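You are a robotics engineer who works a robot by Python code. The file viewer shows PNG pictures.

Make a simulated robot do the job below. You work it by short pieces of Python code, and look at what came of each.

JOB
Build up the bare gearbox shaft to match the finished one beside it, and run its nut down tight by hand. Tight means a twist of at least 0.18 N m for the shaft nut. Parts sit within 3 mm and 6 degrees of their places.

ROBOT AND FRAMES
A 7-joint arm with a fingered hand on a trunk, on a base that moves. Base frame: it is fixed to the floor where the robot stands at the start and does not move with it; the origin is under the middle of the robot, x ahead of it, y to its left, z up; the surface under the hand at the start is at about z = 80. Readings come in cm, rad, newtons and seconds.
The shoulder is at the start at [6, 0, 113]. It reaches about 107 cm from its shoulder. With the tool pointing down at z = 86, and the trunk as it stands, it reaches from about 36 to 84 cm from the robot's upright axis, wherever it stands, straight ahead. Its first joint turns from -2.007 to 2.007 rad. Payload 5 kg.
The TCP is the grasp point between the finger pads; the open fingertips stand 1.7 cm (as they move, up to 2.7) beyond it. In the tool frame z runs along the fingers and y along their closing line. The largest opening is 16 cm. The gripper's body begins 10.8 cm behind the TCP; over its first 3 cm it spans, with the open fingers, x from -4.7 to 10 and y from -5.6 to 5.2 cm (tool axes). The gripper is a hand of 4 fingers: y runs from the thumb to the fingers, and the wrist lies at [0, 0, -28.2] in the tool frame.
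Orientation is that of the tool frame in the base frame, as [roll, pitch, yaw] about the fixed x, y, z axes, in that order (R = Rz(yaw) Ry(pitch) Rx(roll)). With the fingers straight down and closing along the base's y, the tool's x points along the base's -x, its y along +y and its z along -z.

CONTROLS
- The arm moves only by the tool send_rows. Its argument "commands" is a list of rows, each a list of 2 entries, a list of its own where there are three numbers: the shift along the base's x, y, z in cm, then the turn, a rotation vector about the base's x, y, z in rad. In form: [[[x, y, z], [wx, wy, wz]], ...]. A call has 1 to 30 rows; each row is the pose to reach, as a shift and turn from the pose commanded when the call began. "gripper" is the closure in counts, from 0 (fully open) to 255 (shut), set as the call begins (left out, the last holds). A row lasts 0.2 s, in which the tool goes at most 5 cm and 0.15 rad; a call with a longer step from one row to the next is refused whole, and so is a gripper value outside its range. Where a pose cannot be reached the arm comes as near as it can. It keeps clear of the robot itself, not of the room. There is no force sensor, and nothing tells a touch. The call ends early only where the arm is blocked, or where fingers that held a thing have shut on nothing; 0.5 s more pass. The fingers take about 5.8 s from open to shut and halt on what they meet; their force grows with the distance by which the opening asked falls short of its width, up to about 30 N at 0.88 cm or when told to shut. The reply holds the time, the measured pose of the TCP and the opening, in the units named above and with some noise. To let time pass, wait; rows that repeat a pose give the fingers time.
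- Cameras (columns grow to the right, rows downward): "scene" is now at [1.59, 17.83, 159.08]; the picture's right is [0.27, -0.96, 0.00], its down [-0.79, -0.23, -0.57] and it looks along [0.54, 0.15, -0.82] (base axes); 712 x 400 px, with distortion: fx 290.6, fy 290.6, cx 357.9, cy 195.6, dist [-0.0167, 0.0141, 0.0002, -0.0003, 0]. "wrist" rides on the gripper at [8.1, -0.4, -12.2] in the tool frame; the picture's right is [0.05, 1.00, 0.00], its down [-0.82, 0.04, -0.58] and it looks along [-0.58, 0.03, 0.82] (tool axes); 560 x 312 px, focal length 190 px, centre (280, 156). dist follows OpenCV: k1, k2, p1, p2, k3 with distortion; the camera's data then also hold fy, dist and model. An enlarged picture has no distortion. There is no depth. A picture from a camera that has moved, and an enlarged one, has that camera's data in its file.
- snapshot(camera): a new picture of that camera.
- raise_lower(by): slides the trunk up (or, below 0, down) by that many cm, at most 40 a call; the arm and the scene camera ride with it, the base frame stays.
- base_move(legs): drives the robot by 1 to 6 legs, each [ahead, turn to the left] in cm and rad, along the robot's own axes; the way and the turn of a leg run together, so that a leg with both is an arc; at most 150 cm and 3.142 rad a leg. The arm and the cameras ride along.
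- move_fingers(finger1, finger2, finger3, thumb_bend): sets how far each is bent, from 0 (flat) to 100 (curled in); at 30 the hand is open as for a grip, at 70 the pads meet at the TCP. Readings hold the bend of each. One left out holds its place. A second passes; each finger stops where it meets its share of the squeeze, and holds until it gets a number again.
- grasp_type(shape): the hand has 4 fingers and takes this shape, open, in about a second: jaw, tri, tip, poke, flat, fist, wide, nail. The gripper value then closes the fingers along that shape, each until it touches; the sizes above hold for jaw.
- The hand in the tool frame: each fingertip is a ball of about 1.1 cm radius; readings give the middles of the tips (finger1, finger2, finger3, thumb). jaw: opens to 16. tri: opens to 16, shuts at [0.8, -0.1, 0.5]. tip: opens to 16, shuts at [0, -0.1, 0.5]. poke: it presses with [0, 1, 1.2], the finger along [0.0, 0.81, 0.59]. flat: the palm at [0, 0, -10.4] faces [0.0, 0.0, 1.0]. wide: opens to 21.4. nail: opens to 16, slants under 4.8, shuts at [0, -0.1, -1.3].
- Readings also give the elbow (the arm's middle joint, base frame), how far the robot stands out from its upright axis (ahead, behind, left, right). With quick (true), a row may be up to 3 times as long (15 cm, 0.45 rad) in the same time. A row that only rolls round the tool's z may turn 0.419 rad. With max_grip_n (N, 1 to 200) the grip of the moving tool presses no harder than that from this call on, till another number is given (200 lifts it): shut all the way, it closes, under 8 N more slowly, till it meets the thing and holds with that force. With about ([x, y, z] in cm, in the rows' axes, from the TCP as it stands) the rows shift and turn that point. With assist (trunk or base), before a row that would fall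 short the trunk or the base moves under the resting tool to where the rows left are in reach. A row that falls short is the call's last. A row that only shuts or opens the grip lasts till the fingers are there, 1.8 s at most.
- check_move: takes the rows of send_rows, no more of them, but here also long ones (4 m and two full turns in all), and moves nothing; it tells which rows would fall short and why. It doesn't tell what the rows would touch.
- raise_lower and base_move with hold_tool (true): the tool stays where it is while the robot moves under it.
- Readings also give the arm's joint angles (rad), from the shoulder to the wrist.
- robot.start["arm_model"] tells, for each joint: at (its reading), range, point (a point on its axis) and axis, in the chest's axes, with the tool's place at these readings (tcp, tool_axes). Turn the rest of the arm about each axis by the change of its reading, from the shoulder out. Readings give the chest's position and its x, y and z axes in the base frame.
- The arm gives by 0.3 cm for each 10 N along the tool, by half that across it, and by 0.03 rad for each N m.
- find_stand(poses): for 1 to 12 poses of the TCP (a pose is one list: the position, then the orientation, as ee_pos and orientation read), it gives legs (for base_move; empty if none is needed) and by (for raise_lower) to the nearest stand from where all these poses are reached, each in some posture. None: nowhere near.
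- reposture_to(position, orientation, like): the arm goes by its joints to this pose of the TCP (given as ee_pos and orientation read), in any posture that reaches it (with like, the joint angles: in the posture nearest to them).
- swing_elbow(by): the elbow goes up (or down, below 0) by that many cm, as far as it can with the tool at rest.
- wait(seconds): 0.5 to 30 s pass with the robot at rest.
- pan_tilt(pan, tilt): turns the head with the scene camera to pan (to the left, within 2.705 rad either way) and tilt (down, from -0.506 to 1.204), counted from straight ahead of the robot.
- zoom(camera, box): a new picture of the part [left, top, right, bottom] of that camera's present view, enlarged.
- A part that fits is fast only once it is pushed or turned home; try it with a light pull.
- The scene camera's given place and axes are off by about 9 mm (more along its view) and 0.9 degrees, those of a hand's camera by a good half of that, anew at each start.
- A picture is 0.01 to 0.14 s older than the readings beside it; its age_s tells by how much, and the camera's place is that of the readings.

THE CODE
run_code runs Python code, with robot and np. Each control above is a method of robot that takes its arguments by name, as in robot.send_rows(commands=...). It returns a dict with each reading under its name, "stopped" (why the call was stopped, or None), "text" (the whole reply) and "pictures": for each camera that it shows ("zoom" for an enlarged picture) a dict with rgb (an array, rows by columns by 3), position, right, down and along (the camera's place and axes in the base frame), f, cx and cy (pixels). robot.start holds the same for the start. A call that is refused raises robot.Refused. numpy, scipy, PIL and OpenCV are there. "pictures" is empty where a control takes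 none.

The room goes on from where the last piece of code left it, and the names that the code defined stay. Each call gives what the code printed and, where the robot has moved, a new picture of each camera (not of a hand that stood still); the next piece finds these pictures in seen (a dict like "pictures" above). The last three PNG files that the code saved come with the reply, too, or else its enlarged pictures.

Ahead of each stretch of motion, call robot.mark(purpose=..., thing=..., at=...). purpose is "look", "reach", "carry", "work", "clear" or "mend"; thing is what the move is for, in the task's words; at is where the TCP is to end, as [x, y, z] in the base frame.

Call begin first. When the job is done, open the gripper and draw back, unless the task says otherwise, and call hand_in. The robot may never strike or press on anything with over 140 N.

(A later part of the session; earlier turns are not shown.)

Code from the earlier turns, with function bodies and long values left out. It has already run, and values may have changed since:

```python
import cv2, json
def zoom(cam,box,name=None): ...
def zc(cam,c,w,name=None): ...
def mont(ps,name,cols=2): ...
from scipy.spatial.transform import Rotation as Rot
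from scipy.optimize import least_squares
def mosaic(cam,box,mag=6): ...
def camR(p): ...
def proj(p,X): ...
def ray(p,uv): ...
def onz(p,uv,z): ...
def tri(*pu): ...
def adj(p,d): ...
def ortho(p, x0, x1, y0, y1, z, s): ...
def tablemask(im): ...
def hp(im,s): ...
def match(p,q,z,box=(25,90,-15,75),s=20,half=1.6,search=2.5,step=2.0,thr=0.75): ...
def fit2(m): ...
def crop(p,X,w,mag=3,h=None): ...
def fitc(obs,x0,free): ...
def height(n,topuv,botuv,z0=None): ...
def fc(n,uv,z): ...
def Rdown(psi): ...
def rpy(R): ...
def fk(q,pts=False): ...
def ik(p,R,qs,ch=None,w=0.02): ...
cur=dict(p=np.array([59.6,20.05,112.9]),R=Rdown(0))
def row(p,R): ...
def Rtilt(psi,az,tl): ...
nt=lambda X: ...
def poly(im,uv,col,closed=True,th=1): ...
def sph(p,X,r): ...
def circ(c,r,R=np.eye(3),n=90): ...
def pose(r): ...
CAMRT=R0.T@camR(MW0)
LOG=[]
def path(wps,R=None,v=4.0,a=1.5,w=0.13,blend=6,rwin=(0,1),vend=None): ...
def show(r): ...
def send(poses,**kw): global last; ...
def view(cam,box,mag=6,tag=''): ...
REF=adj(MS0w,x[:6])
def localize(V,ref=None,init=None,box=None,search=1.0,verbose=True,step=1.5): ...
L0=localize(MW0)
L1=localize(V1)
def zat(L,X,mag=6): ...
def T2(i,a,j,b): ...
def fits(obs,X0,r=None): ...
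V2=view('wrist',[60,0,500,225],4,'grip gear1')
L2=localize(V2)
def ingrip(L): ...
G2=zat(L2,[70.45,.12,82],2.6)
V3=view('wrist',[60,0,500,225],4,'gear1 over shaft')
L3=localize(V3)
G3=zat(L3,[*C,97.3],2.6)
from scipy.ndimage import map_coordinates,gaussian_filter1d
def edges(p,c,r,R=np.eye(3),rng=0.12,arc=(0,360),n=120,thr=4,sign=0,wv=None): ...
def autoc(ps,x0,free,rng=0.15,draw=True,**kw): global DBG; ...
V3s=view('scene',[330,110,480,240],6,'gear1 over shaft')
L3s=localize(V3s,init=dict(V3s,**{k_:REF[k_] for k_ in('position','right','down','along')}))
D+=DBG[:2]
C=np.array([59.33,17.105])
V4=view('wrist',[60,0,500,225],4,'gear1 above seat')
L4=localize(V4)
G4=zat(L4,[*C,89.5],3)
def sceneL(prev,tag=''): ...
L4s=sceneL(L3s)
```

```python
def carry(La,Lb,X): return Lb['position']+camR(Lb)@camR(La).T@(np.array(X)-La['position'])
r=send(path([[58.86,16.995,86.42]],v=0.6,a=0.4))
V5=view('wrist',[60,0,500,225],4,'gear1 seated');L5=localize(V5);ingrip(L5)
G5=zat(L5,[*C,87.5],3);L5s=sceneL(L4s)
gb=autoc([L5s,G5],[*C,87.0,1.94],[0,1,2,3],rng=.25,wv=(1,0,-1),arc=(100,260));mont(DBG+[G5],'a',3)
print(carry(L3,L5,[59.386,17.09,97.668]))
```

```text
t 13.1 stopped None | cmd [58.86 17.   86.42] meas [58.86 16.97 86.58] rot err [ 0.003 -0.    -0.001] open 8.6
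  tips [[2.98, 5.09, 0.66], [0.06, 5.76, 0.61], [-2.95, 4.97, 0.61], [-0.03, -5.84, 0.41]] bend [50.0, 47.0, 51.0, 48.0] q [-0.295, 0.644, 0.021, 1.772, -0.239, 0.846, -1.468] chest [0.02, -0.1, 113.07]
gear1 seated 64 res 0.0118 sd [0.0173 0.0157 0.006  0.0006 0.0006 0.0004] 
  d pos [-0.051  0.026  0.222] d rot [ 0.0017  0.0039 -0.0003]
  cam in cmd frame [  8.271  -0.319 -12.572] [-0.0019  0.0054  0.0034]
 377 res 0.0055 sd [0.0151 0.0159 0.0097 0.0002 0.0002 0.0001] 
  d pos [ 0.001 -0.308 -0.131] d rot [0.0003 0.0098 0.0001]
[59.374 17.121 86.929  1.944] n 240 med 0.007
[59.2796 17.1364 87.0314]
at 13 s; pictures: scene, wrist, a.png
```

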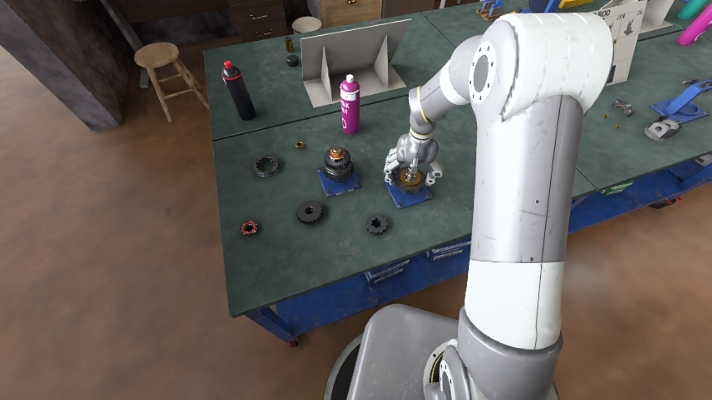

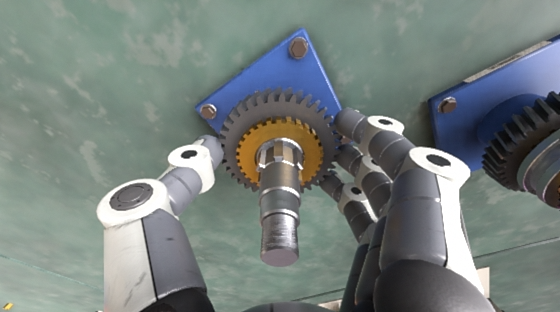

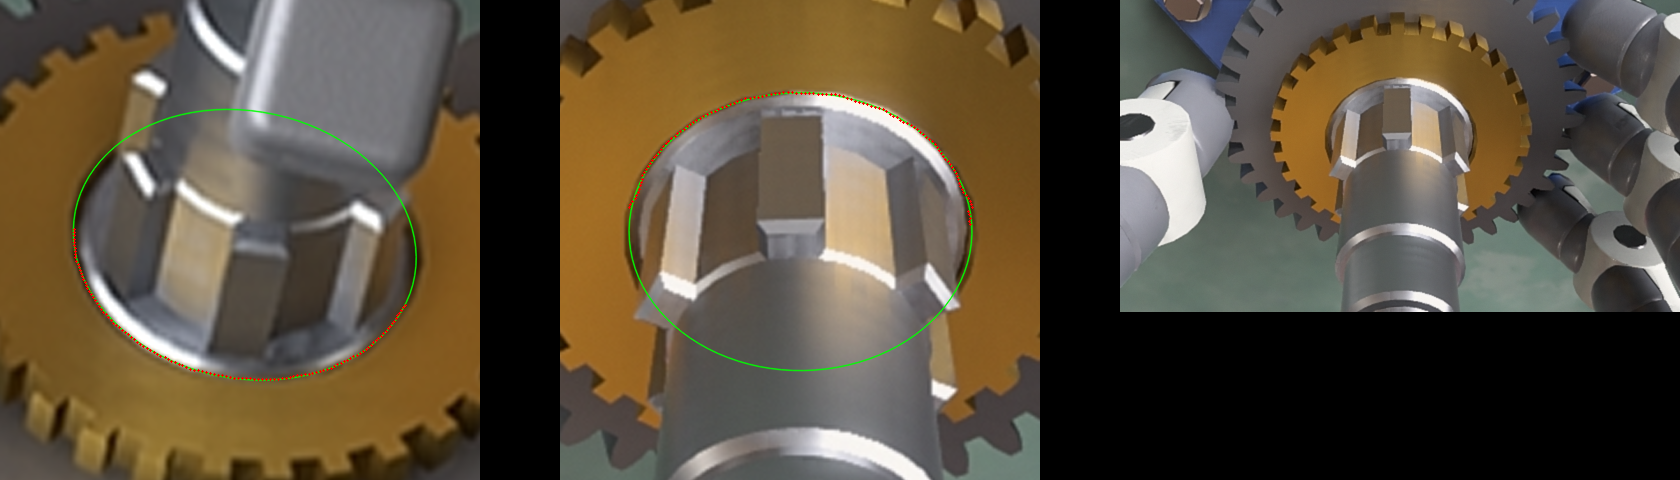

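```python
G5z=zat(L5,[*C,88.5],6)
def oview(p,c,z,half,s,lines=(),circs=()):
    A,_=ortho(p,c[0]-half,c[0]+half,c[1]-half,c[1]+half,z,s);A=A.copy()
    f=lambda X:np.stack([(c[1]+half-X[...,1])*s,(c[0]+half-X[...,0])*s],-1)
    for r_ in circs: poly(A,f(circ([*c[:2],z],r_)),(0,255,0))
    for a,n,r1,r2,w in lines:
        for i in range(n):
            t=np.radians(a+360*i/n);u=np.array([np.cos(t),np.sin(t)]);v=np.array([-u[1],u[0]])*w/2
            poly(A,f(np.array(c[:2])+np.array([r1*u+v,r2*u+v,r2*u-v,r1*u-v])),(255,0,0),False)
    return A
ln=[(183,6,1.3,1.7,.6)]
hubc=[43.26,23.72]
mont([oview(G5z,C,89.05,2.2,130,ln,[1.3]),oview(L0,C,89.05,2.2,130,ln,[1.3]),oview(REF,C,89.05,2.2,130,ln,[1.3]),oview(REF,hubc,82.1,3.8,75,[(14,6,1.3,1.75,.7),(14,12,2.9,3.3,.7)],[1.35,2.95])],'a',2)
```

```text
at 13 s; pictures: a.png
```

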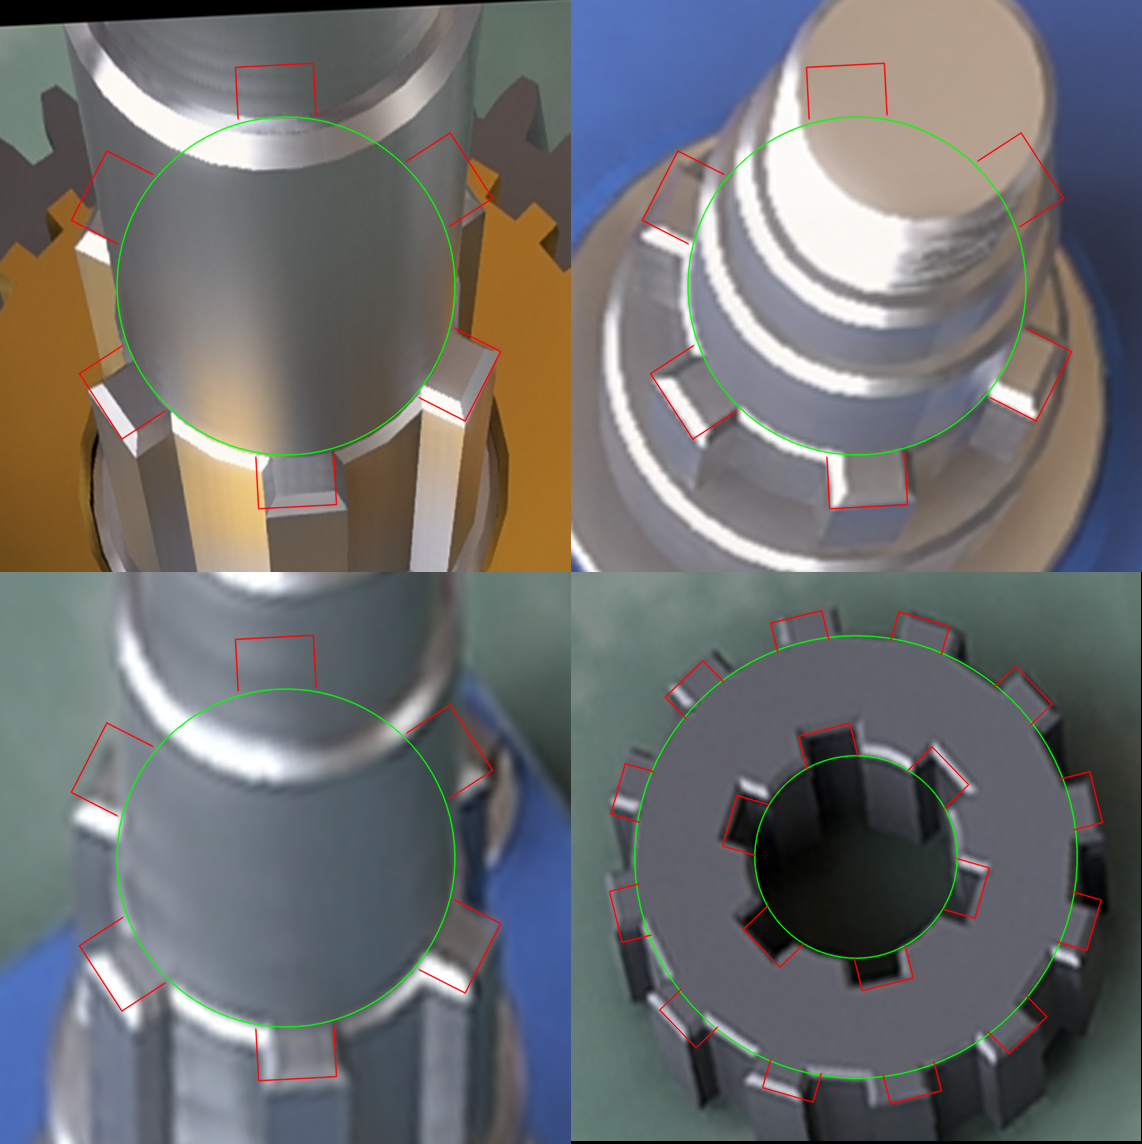

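```python
def hold(n=1): return [(cur['p'].copy(),cur['R'].copy())]*n
def G(o): return int(round(255*(1-(o+.15)/16)))
robot.mark(purpose='clear',thing='large gear',at=[58.86,17.0,91])
r=send(hold(),gripper=G(11.2))
assert r['opening']>10.6
robot.mark(purpose='reach',thing='splined hub',at=[42.8,23.6,81.95])
r=send(path([[58.86,17.0,91.5],[42.8,23.6,91.5],[42.8,23.6,87.5]],R=Rdown(np.radians(13.3)),blend=[2.5,3.5],rwin=(.2,.9)))
V6=view('wrist',[60,0,500,225],4,'pre hub');L6=localize(V6);ingrip(L6)
H6=zat(L6,[*hubc,82],3.5)
mont([oview(H6,hubc,82.1,3.8,90,[(13.3,6,1.3,1.75,.7),(13.3,12,2.9,3.3,.7)],[1.35,2.95]),H6],'a')
```

```text
t 14.5 stopped None | cmd [58.86 17.   86.42] meas [58.83 17.04 86.47] rot err [ 0.003 -0.    -0.001] open 11.03
  tips [[2.98, 6.74, 0.64], [0.05, 6.73, 0.6], [-3.01, 6.67, 0.62], [-0.01, -6.89, 0.4]] bend [42.0, 42.0, 42.0, 43.0] q [-0.297, 0.648, 0.021, 1.77, -0.241, 0.843, -1.464] chest [-0.0, -0.11, 113.06]
t 16.7 stopped None | cmd [42.8 23.6 87.5] meas [42.69 23.86 87.56] rot err [-0.    -0.005  0.   ] open 11.03
  tips [[2.98, 6.74, 0.64], [0.05, 6.73, 0.6], [-3.01, 6.67, 0.62], [-0.01, -6.89, 0.4]] bend [42.0, 42.0, 42.0, 43.0] q [-0.494, 0.415, 0.093, 2.162, -0.243, 0.651, -1.328] chest [-0.0, -0.1, 113.08]
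pre hub 144 res 0.0091 sd [0.0089 0.0126 0.0043 0.0005 0.0003 0.0002] 
  d pos [0.087 0.037 0.237] d rot [ 0.0016  0.0032 -0.0018]
  cam in cmd frame [  8.313  -0.206 -12.407] [-0.0007  0.0006  0.0023]
at 17 s; pictures: scene, wrist, a.png
```

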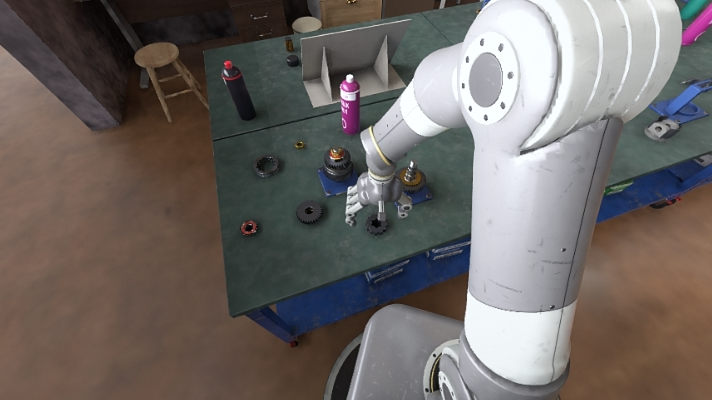

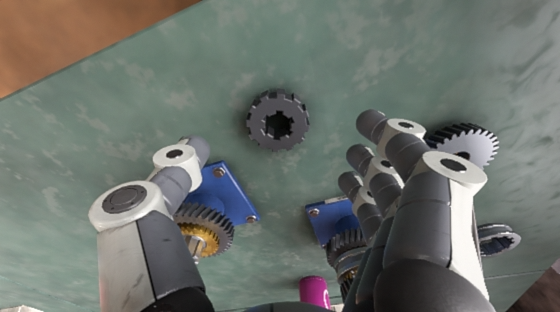

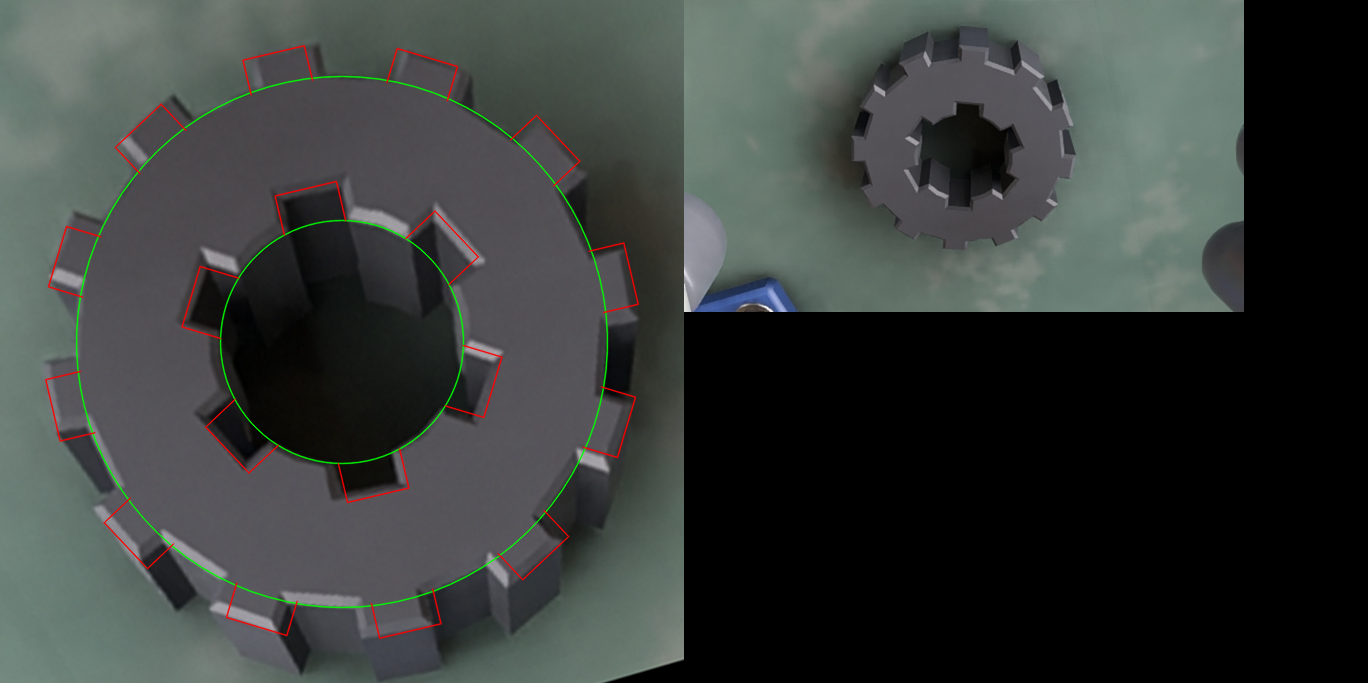

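```python
# grasp centre (TCP height) and tool axes in the wrist camera's frame, from the gear grasp
TC=camR(L2).T@(carry(L3,L2,[59.386,17.09,97.668])-[0,0,.4]-L2['position']);print(carry(L3,L2,[59.386,17.09,97.668]))
RC=(Rot.from_rotvec([-0.0023,0.005,0.0033]).as_matrix()@CAMRT).T
def tcp(L): return L['position']+camR(L)@TC,camR(L)@RC
for L in (L0,L1,L2,L3,L4,L5,L6): print(L.get('tag'),(tcp(L)[0]-L['cmd'][0]).round(2),Rot.from_matrix(tcp(L)[1]@L['cmd'][1].T).as_rotvec().round(4))
d=tcp(L6)[0]-cur['p'];tgt=np.array([*hubc,81.98])-d;print(tgt)
r=send(path([tgt],R=Rdown(np.radians(11.8)),v=2.0,a=0.8),gripper=G(8.2))
r=send(hold(),gripper=255)
```

```text
[70.377   0.09   82.4489]
None [0.49 0.22 0.  ] [ 0.0004 -0.      0.    ]
pre gear1 [0.34 0.23 0.1 ] [ 0.0009 -0.0004  0.0012]
grip gear1 [0.35 0.11 0.1 ] [ 0.0041 -0.0001 -0.0013]
gear1 over shaft [ 0.49  0.14 -0.03] [-0.0002  0.0002 -0.0003]
gear1 above seat [0.47 0.11 0.09] [ 0.0002 -0.0006  0.0004]
gear1 seated [0.42 0.14 0.21] [-0.0004  0.0004 -0.0001]
pre hub [0.37 0.34 0.09] [-0.0005 -0.0046  0.001 ]
[42.893  23.3788 81.8918]
t 18.2 stopped None | cmd [42.89 23.38 81.89] meas [42.74 23.31 81.88] rot err [-0.003  0.    -0.   ] open 8.26
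  tips [[2.98, 5.16, 0.62], [0.05, 5.19, 0.55], [-2.98, 5.2, 0.66], [0.04, -5.41, 0.45]] bend [49.0, 49.0, 49.0, 49.0] q [-0.503, 0.543, 0.073, 2.162, -0.227, 0.508, -1.251] chest [-0.01, -0.1, 113.08]
t 20.4 stopped None | cmd [42.89 23.38 81.89] meas [42.74 23.28 81.84] rot err [-0.002 -0.    -0.   ] open 5.17
  tips [[2.99, 2.89, 0.61], [-0.08, 4.25, 0.59], [-2.97, 2.97, 0.63], [0.04, -4.02, 0.42]] bend [61.0, 54.0, 61.0, 56.0] q [-0.499, 0.543, 0.075, 2.164, -0.225, 0.504, -1.253] chest [-0.0, -0.1, 113.08]
at 20 s; pictures: scene, wrist
```

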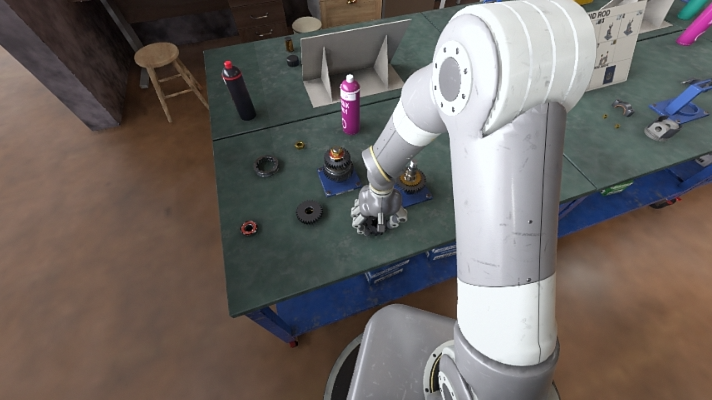

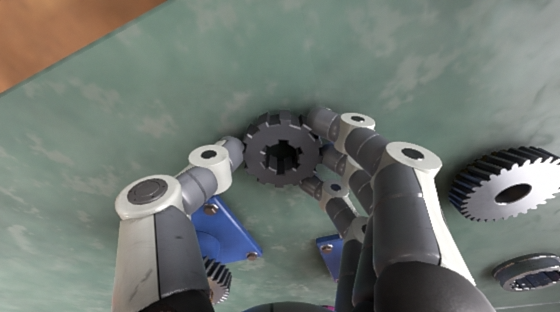

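```python
def wl(tag,box=[60,0,500,225]):
    L=localize(view('wrist',box,4,tag));print('  tcp map',tcp(L)[0].round(3),'minus cmd',(tcp(L)[0]-L['cmd'][0]).round(2),Rot.from_matrix(tcp(L)[1]@L['cmd'][1].T).as_rotvec().round(4));return L
L7=wl('grip hub');H7=zat(L7,[*hubc,82],3.3)
robot.mark(purpose='carry',thing='splined hub',at=[58.86,16.9,88.9])
p=cur['p'].copy()
r=send(path([[p[0],p[1],99],[58.86,16.9,99],[58.86,16.9,97.2]],R=Rdown(np.radians(4.8)),blend=[10,2],a=1.2,rwin=(.15,.85)))
L8=wl('hub over shaft');H8=zat(L8,[*C,97.3],3.3)
hl=lambda a:[(a,6,1.3,1.75,.7),(a,12,2.9,3.3,.7)]
mont([oview(H7,hubc,82.1,3.8,90,hl(11.8),[1.35,2.95]),oview(H8,C,carry(L7,L8,[*hubc,82.1])[2],3.8,90,hl(4.8),[1.35,2.95]),H7,H8],'a')
```

```text
grip hub 41 res 0.0159 sd [0.0307 0.0247 0.0088 0.0015 0.0014 0.0006] 
  d pos [ 0.068 -0.041  0.183] d rot [ 0.0019  0.0045 -0.002 ]
  tcp map [43.216 23.54  81.984] minus cmd [0.32 0.16 0.09] [ 0.0003 -0.002   0.0015]
t 23.0 stopped None | cmd [58.86 16.9  97.2 ] meas [58.87 16.94 97.08] rot err [ 0.005 -0.002  0.002] open 5.1
  tips [[2.99, 2.89, 0.61], [-0.08, 4.25, 0.59], [-2.97, 2.97, 0.63], [0.04, -4.02, 0.42]] bend [61.0, 54.0, 61.0, 56.0] q [-0.304, 0.482, 0.005, 1.724, -0.295, 1.093, -1.646] chest [0.02, -0.1, 113.06]
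hub over shaft 246 res 0.0092 sd [0.005  0.0074 0.0023 0.0002 0.0001 0.0001] 
  d pos [-0.065  0.078  0.218] d rot [ 0.003   0.0051 -0.0008]
  tcp map [59.309 17.104 97.11 ] minus cmd [ 0.45  0.2  -0.09] [ 0.0047 -0.0002  0.0042]
at 23 s; pictures: scene, wrist, a.png
```

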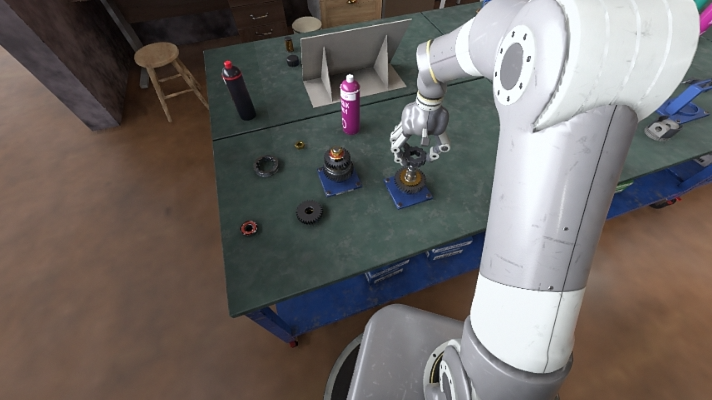

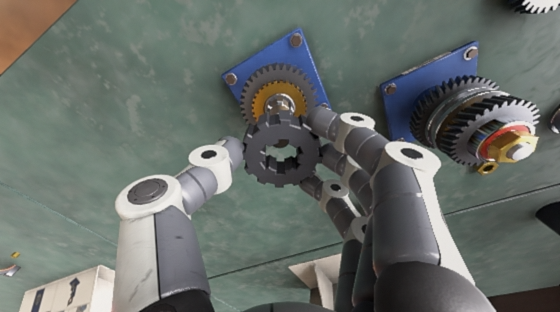

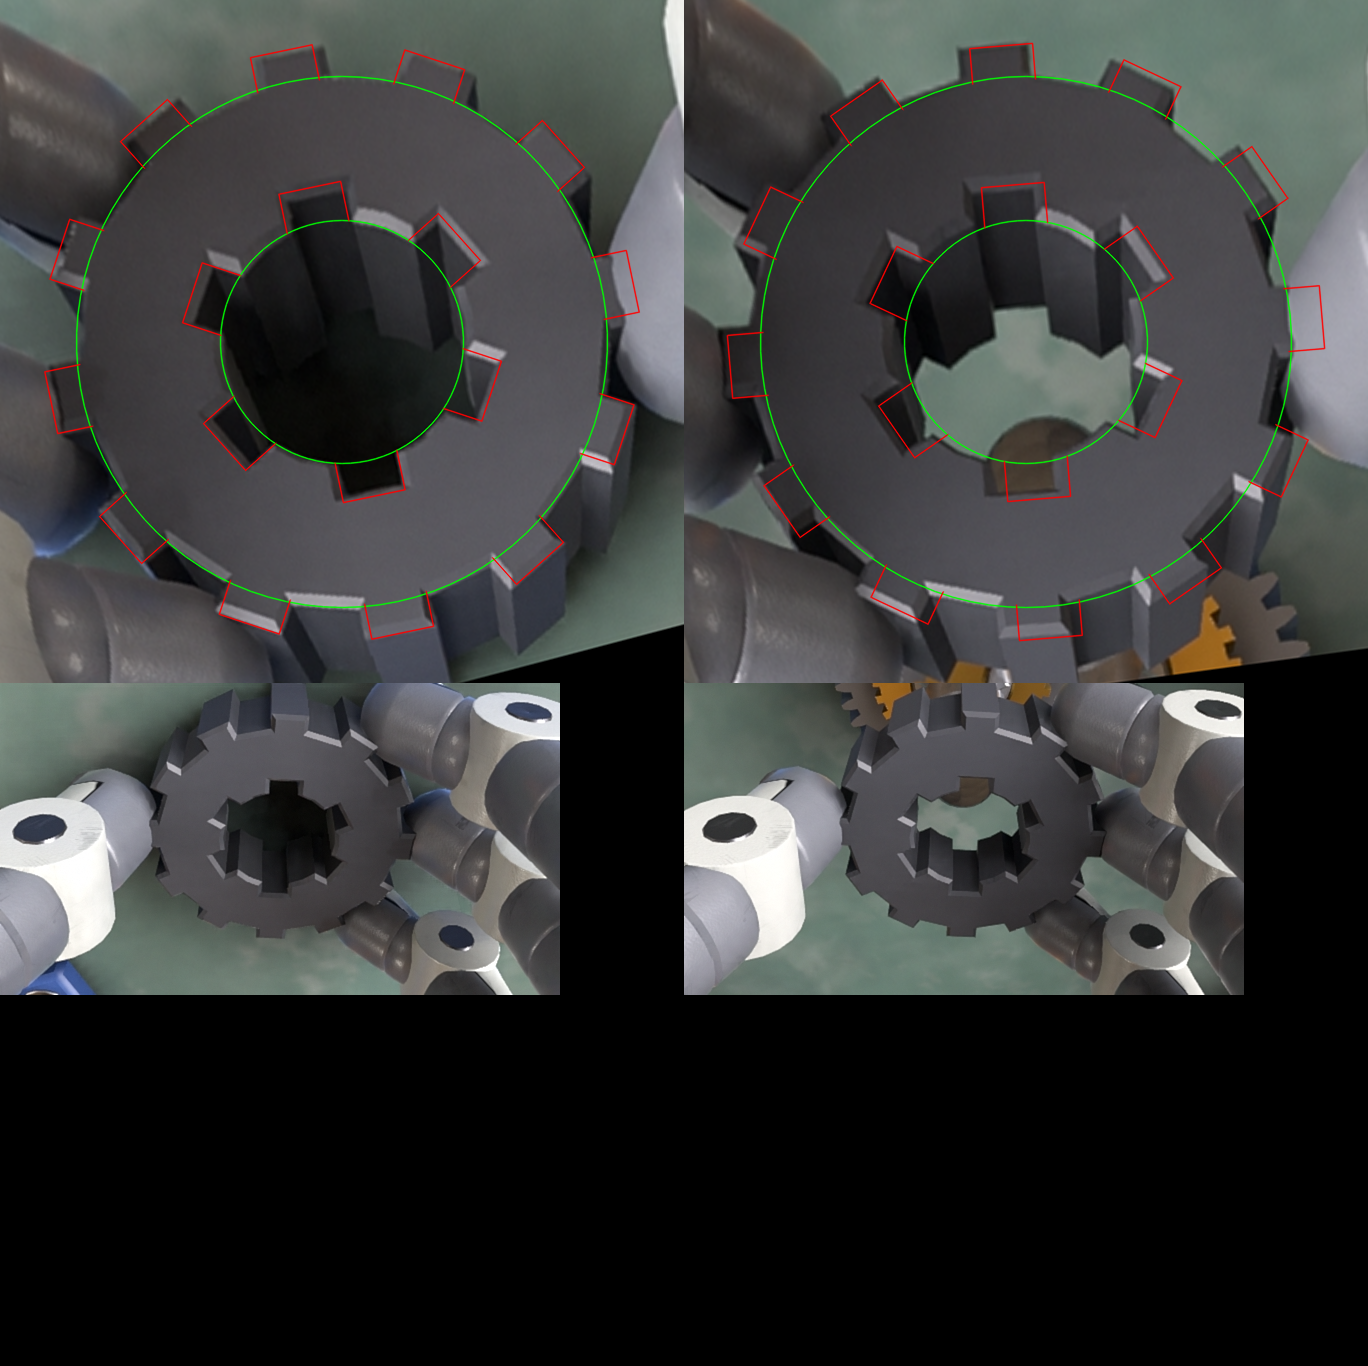

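```python
r=send(path([[58.81,16.82,95.5],[58.81,16.83,91.4]],v=1.2,a=0.6,blend=1))
L9=wl('hub above splines');H9=zat(L9,[*C,91.5],3.2)
X=carry(L7,L9,[hubc[0],hubc[1]-.02,82.1]);print(X)
mont([oview(H9,C,X[2],3.8,90,hl(4.8),[1.35,2.95]),H9],'a')
```

```text
t 24.6 stopped None | cmd [58.81 16.83 91.4 ] meas [58.73 16.81 91.24] rot err [ 0.005 -0.003  0.002] open 5.1
  tips [[2.99, 2.89, 0.61], [-0.08, 4.25, 0.59], [-2.97, 2.97, 0.63], [0.04, -4.02, 0.42]] bend [61.0, 54.0, 61.0, 56.0] q [-0.297, 0.564, 0.014, 1.763, -0.258, 0.949, -1.597] chest [0.01, -0.11, 113.06]
hub above splines 137 res 0.0114 sd [0.0068 0.0095 0.0029 0.0003 0.0002 0.0001] 
  d pos [-0.045 -0.056  0.169] d rot [ 0.0029  0.0052 -0.0007]
  tcp map [59.215 17.008 91.371] minus cmd [ 0.4   0.18 -0.03] [ 0.0043 -0.0015  0.0036]
[59.2779 17.1616 91.4879]
at 25 s; pictures: scene, wrist, a.png
```

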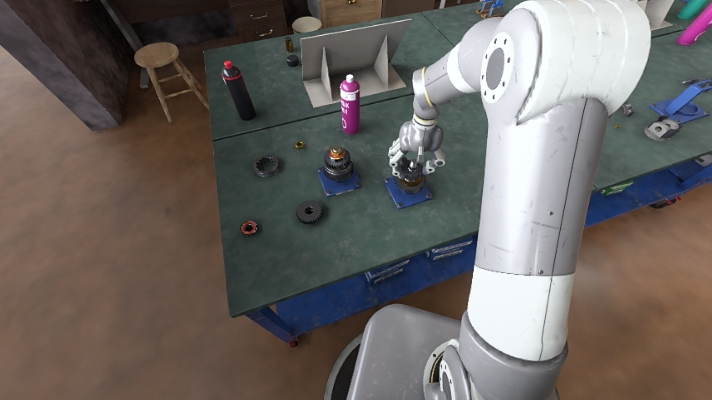

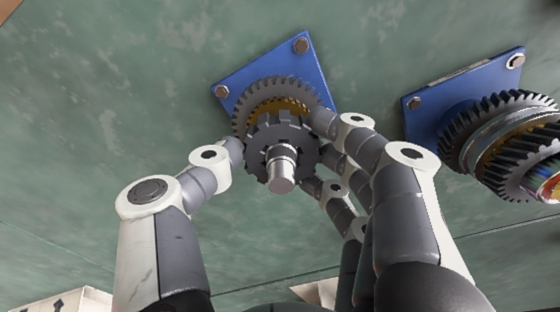

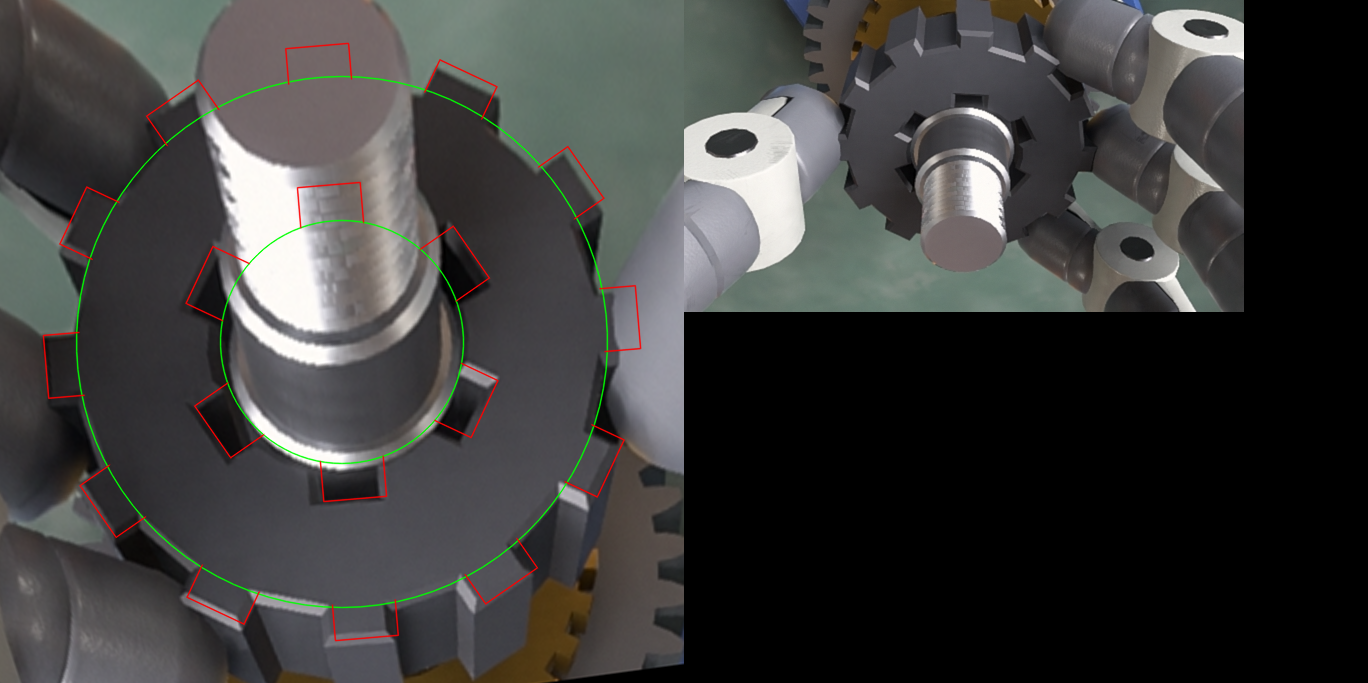

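```python
r=send(path([[58.84,16.81,88.92]],v=0.55,a=0.35))
L10=wl('hub seated');H10=zat(L10,[*C,89.1],3.2)
X=carry(L7,L10,[hubc[0],hubc[1]-.02,82.1]);print(X)
mont([oview(H10,C,X[2],3.8,90,hl(4.8),[1.35,2.95]),H10],'a')
```

```text
t 26.1 stopped None | cmd [58.84 16.81 88.92] meas [58.76 16.84 88.92] rot err [0.003 0.001 0.008] open 5.11
  tips [[2.99, 2.89, 0.61], [-0.08, 4.25, 0.59], [-2.97, 2.97, 0.63], [0.0, -4.05, 0.46]] bend [61.0, 54.0, 61.0, 56.0] q [-0.291, 0.6, 0.019, 1.772, -0.246, 0.897, -1.583] chest [-0.0, -0.11, 113.06]
hub seated 105 res 0.0126 sd [0.0067 0.0111 0.0031 0.0004 0.0002 0.0001] 
  d pos [0.043 0.13  0.161] d rot [ 0.0018  0.0038 -0.0009]
  tcp map [59.185 16.96  89.073] minus cmd [0.34 0.15 0.15] [ 0.0048 -0.0003  0.0068]
[59.2473 17.1135 89.1898]
at 26 s; pictures: scene, wrist, a.png
```

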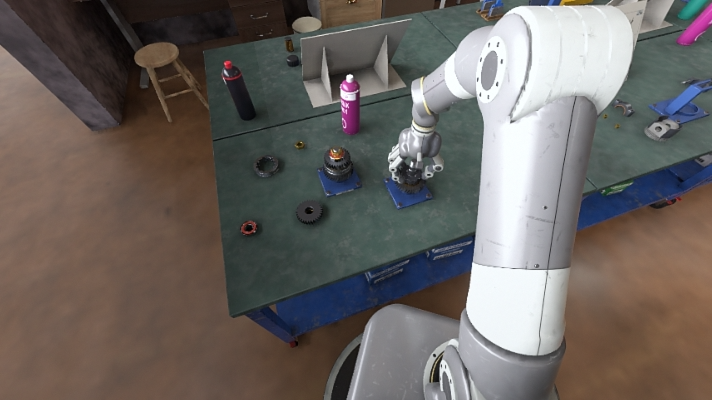

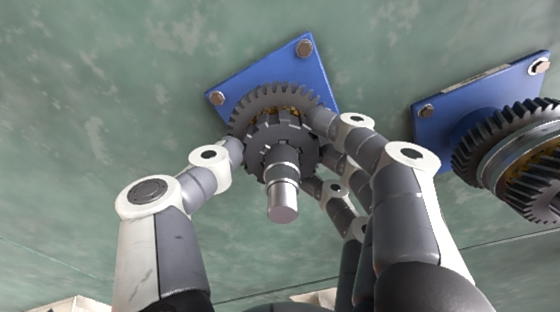

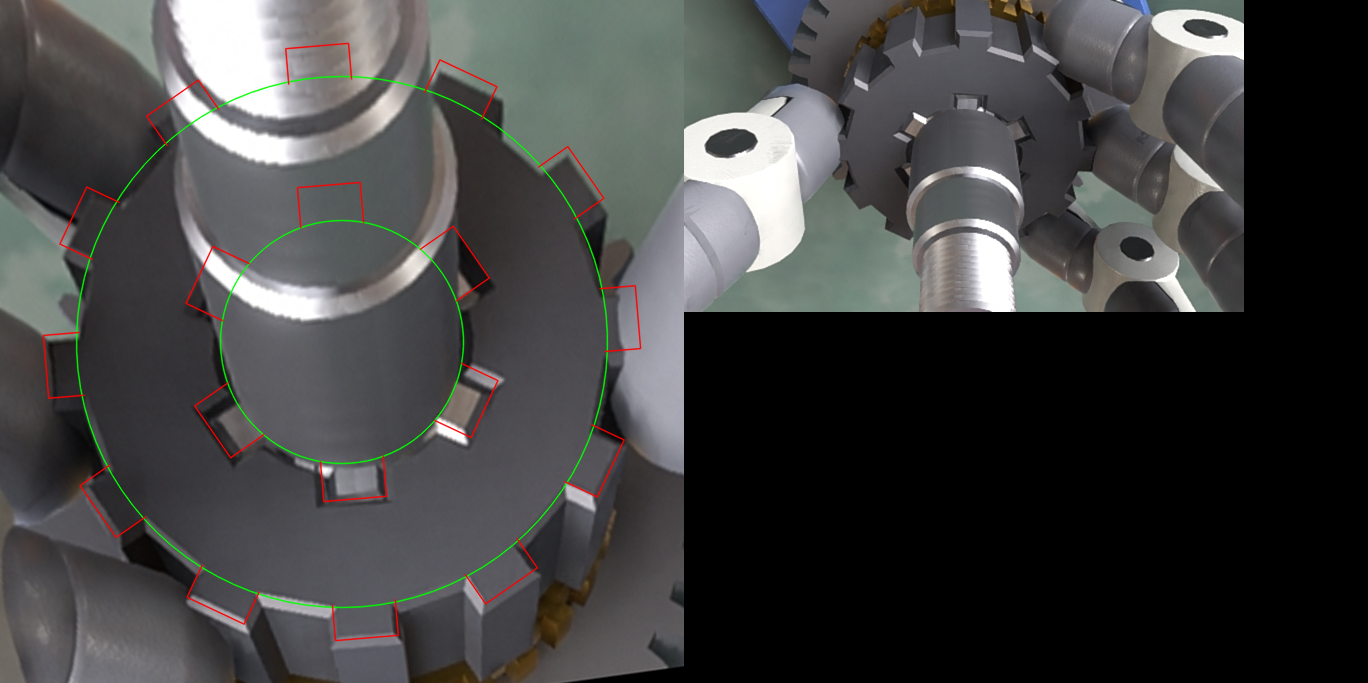

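```python
robot.mark(purpose='clear',thing='splined hub',at=[58.84,16.81,101])
r=send(hold(),gripper=G(8.0));assert r['opening']>7.4
r=send(path([[58.84,16.81,101]]),gripper=G(10.8))
L11=wl('above hub');H11=zat(L11,[*C,89.1],4)
slc=[55.48,66.19]
mont([oview(H11,C,89.15,3.8,90,hl(4.8),[1.35,2.95]),oview(REF,slc,82.0,4.6,75,[(14,12,3.0,3.36,.9)],[3.0,4.2])],'a')
robot.mark(purpose='reach',thing='sleeve',at=[55.1,66.0,82])
r=robot.base_move(legs=[[0,0.76],[7.2,0]]);print(r['text']);last=r
```

```text
t 27.5 stopped None | cmd [58.84 16.81 88.92] meas [58.84 16.77 89.03] rot err [ 0.004 -0.004  0.002] open 8.16
  tips [[3.04, 5.07, 0.74], [-0.03, 5.11, 0.65], [-2.88, 5.11, 0.66], [-0.01, -5.36, 0.34]] bend [50.0, 49.0, 50.0, 50.0] q [-0.293, 0.6, 0.017, 1.77, -0.246, 0.894, -1.58] chest [-0.0, -0.11, 113.06]
t 29.5 stopped None | cmd [ 58.84  16.81 101.  ] meas [ 58.86  16.74 100.95] rot err [ 0.004 -0.002  0.002] open 10.78
  tips [[3.01, 6.54, 0.69], [-0.02, 6.5, 0.57], [-3.05, 6.48, 0.68], [-0.06, -6.73, 0.43]] bend [43.0, 43.0, 43.0, 44.0] q [-0.284, 0.435, 0.028, 1.688, -0.337, 1.194, -1.672] chest [0.01, -0.1, 113.06]
above hub 500 res 0.008 sd [0.0076 0.0059 0.0026 0.0001 0.0002 0.0001] 
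  d pos [ 0.031 -0.045  0.131] d rot [ 0.0019  0.0043 -0.0007]
  tcp map [ 59.349  16.971 101.04 ] minus cmd [0.51 0.16 0.04] [ 0.0049 -0.0022  0.004 ]
time: 32.6
ee_pos: [35.52, 58.33, 101.18]
orientation: [3.138, 0.002, -2.28]
opening: 10.79
shape: jaw
bend: [43.0, 43.0, 43.0, 44.0]
fingertips: [[3.01, 6.54, 0.69], [-0.02, 6.5, 0.57], [-3.05, 6.48, 0.68], [-0.06, -6.73, 0.43]]
joint angles: [-0.283, 0.436, 0.028, 1.684, -0.339, 1.196, -1.672]
elbow: [19.14, 26.74, 146.2]
trunk travel left (down, up): [-73.8, 25.2]
robot x, y, heading: [5.11, 5.23, 0.771]
stands out: [64.5, 30.2, 34.5, 34.5]
chest position: [5.16, 5.04, 112.86]
chest axes: [[0.7145, 0.6997, 0.0011], [-0.6997, 0.7145, -0.0001], [-0.0008, -0.0007, 1.0]]
head pan, tilt: [0.278, 0.969]
at 33 s; pictures: scene, wrist, a.png
```

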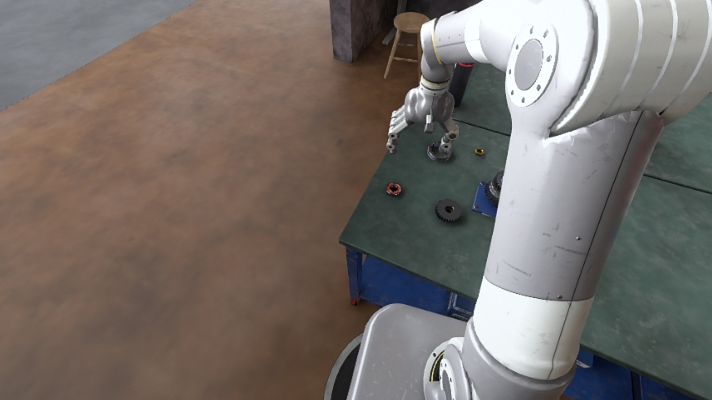

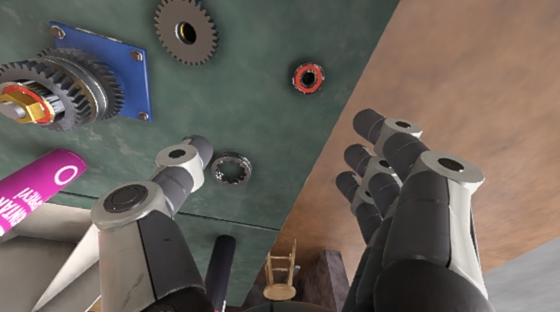

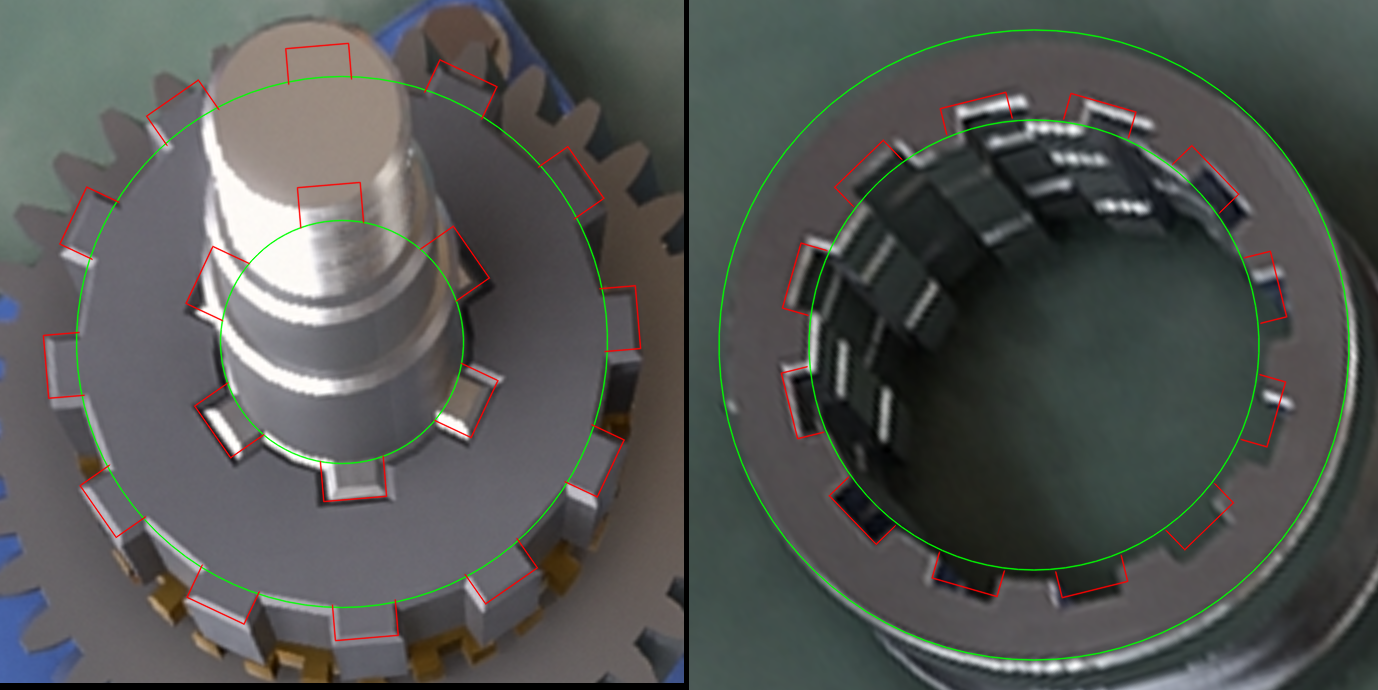

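```python
cur['p']=np.array([35.4,58.3,101.0]);cur['R']=Rdown(np.radians(4.8)+0.775);CH=np.array(last['chest position'])
LOG.append(dict(cmd=(cur['p'].copy(),cur['R'].copy()),**{a:b for a,b in last.items() if a!='pictures'}))
L12=wl('after base',[0,0,400,225])
B12=zat(L12,[31.63,60.2,81.4],6);GG12=zat(L12,[41.7,44.7,82.4],3.5)
Rs=Rdown(np.radians(42.3))
print(robot.check_move(commands=[row([55.1,65.8,88],Rs),row([55.1,65.8,82],Rs),row([67.5,58.5,92],Rs),row([67.5,58.5,80.5],Rs)])['text'])
d=tcp(L12)[0]-cur['p'];slc=np.array([55.37,66.09]);t=np.r_[slc,82]-d
r=send(path([[t[0],t[1],96],[t[0],t[1],87.5]],R=Rs,blend=7,a=1.3))
L13=wl('pre sleeve',[0,0,450,225]);S13=zat(L13,[*slc,82],3.3)
sl=lambda a:[(a,12,3.0,3.36,.9)]
mont([oview(S13,slc,82.0,4.6,75,sl(12.3),[3.0,4.2]),S13],'a')
```

```text
after base 354 res 0.0094 sd [0.0069 0.0102 0.0052 0.0002 0.0002 0.0001] 
  d pos [ 0.397 -0.483  0.096] d rot [-0.002   0.004  -0.0017]
  tcp map [ 36.166  58.386 101.15 ] minus cmd [0.77 0.09 0.15] [0.006  0.0022 0.0033]
every row is in reach
fingertips at the last pose, as now bent (base frame): [[61.1, 61.3, 79.8], [63.3, 63.3, 79.9], [65.5, 65.4, 79.8], [72.2, 53.6, 80.1]]
t 35.1 stopped None | cmd [54.6 66.  87.5] meas [54.75 66.   87.51] rot err [ 0.004 -0.     0.007] open 10.79
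  tips [[3.01, 6.54, 0.69], [-0.02, 6.5, 0.57], [-3.05, 6.48, 0.68], [-0.06, -6.73, 0.43]] bend [43.0, 43.0, 43.0, 44.0] q [-0.12, 1.04, 0.0, 0.977, -0.368, 1.325, -1.796] chest [5.1, 5.13, 112.93]
pre sleeve 167 res 0.0118 sd [0.0082 0.0134 0.0059 0.0005 0.0003 0.0002] 
  d pos [ 0.3   -0.503  0.206] d rot [-0.001   0.005  -0.0023]
  tcp map [55.436 65.981 87.634] minus cmd [ 0.83 -0.02  0.13] [0.0041 0.0019 0.0078]
at 35 s; pictures: scene, wrist, a.png
```

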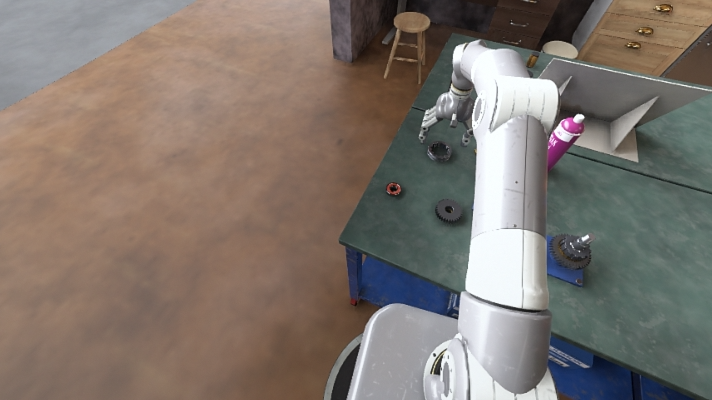

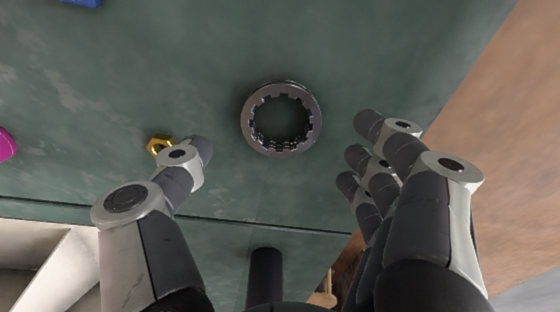

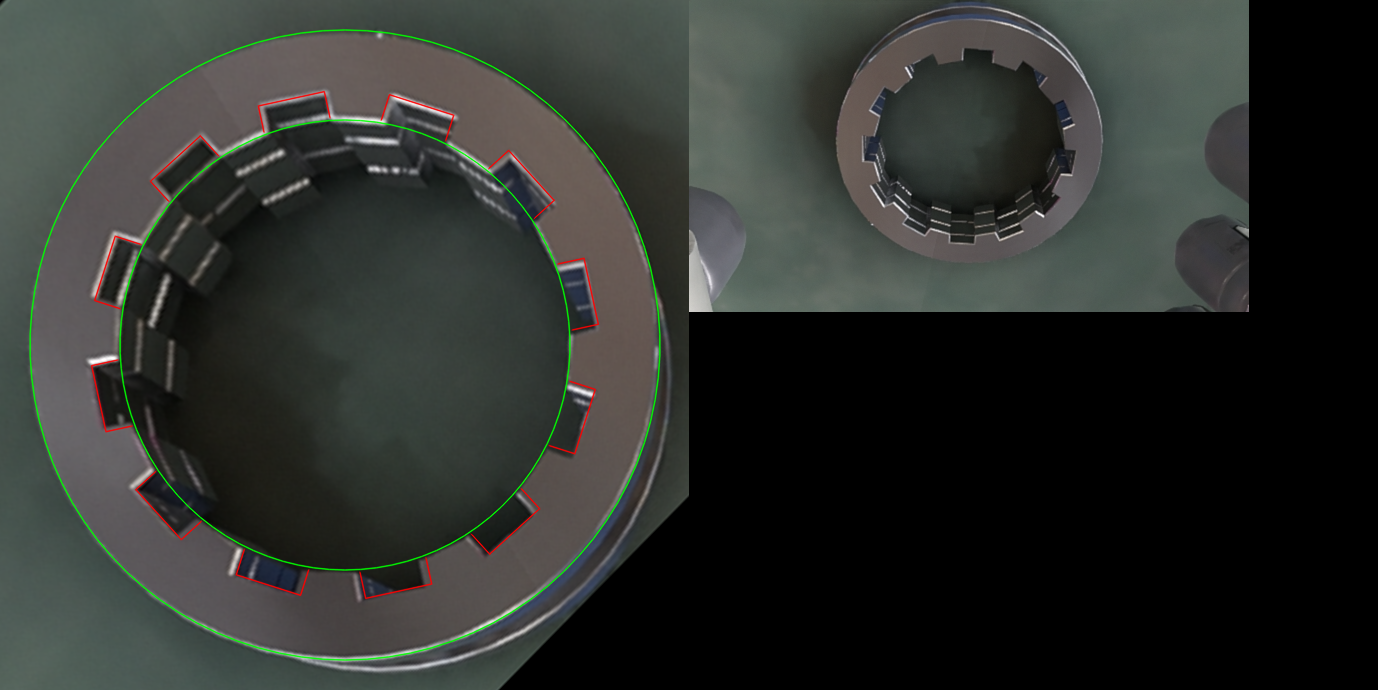

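```python
def aim(L,X,R):
    """command that brings the grasp centre to the map point X with the map orientation R, by the error seen in L"""
    p,Rt=tcp(L);return np.array(X)-(p-L['cmd'][0]),(Rt@L['cmd'][1].T).T@R
slc=np.array([55.38,66.10])
t,Rt=aim(L13,[*slc,81.88],Rdown(np.radians(42.2)))
r=send(path([t],R=Rt,v=2.0,a=0.8),gripper=G(9.8))
r=send(hold(),gripper=255)
L14=wl('grip sleeve',[0,0,450,225]);S14=zat(L14,[*slc,82],2.9)
mont([oview(S14,slc,82.0,4.6,75,sl(12.2),[3.0,4.2]),S14],'a')
```

```text
t 36.5 stopped None | cmd [54.55 66.12 81.75] meas [54.67 66.18 81.73] rot err [ 0.005  0.004 -0.   ] open 9.78
  tips [[3.0, 5.98, 0.62], [-0.01, 5.98, 0.59], [-2.97, 5.99, 0.59], [0.03, -6.18, 0.43]] bend [45.0, 45.0, 45.0, 46.0] q [-0.119, 1.122, 0.007, 0.97, -0.344, 1.232, -1.742] chest [5.09, 5.13, 112.94]
t 38.9 stopped None | cmd [54.55 66.12 81.75] meas [54.63 66.21 81.72] rot err [ 0.01   0.006 -0.   ] open 7.08
  tips [[3.0, 4.14, 0.54], [0.05, 4.96, 0.57], [-2.98, 4.07, 0.58], [-0.03, -5.15, 0.41]] bend [55.0, 50.0, 56.0, 51.0] q [-0.117, 1.122, 0.01, 0.97, -0.342, 1.232, -1.744] chest [5.09, 5.14, 112.93]
grip sleeve 44 res 0.0142 sd [0.0208 0.0222 0.016  0.0014 0.0009 0.0006] 
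  d pos [ 0.364 -0.469  0.102] d rot [-0.0034  0.0033 -0.0017]
  tcp map [55.34  66.159 81.901] minus cmd [0.79 0.04 0.15] [ 0.0085  0.0071 -0.0005]
at 39 s; pictures: scene, wrist, a.png
```

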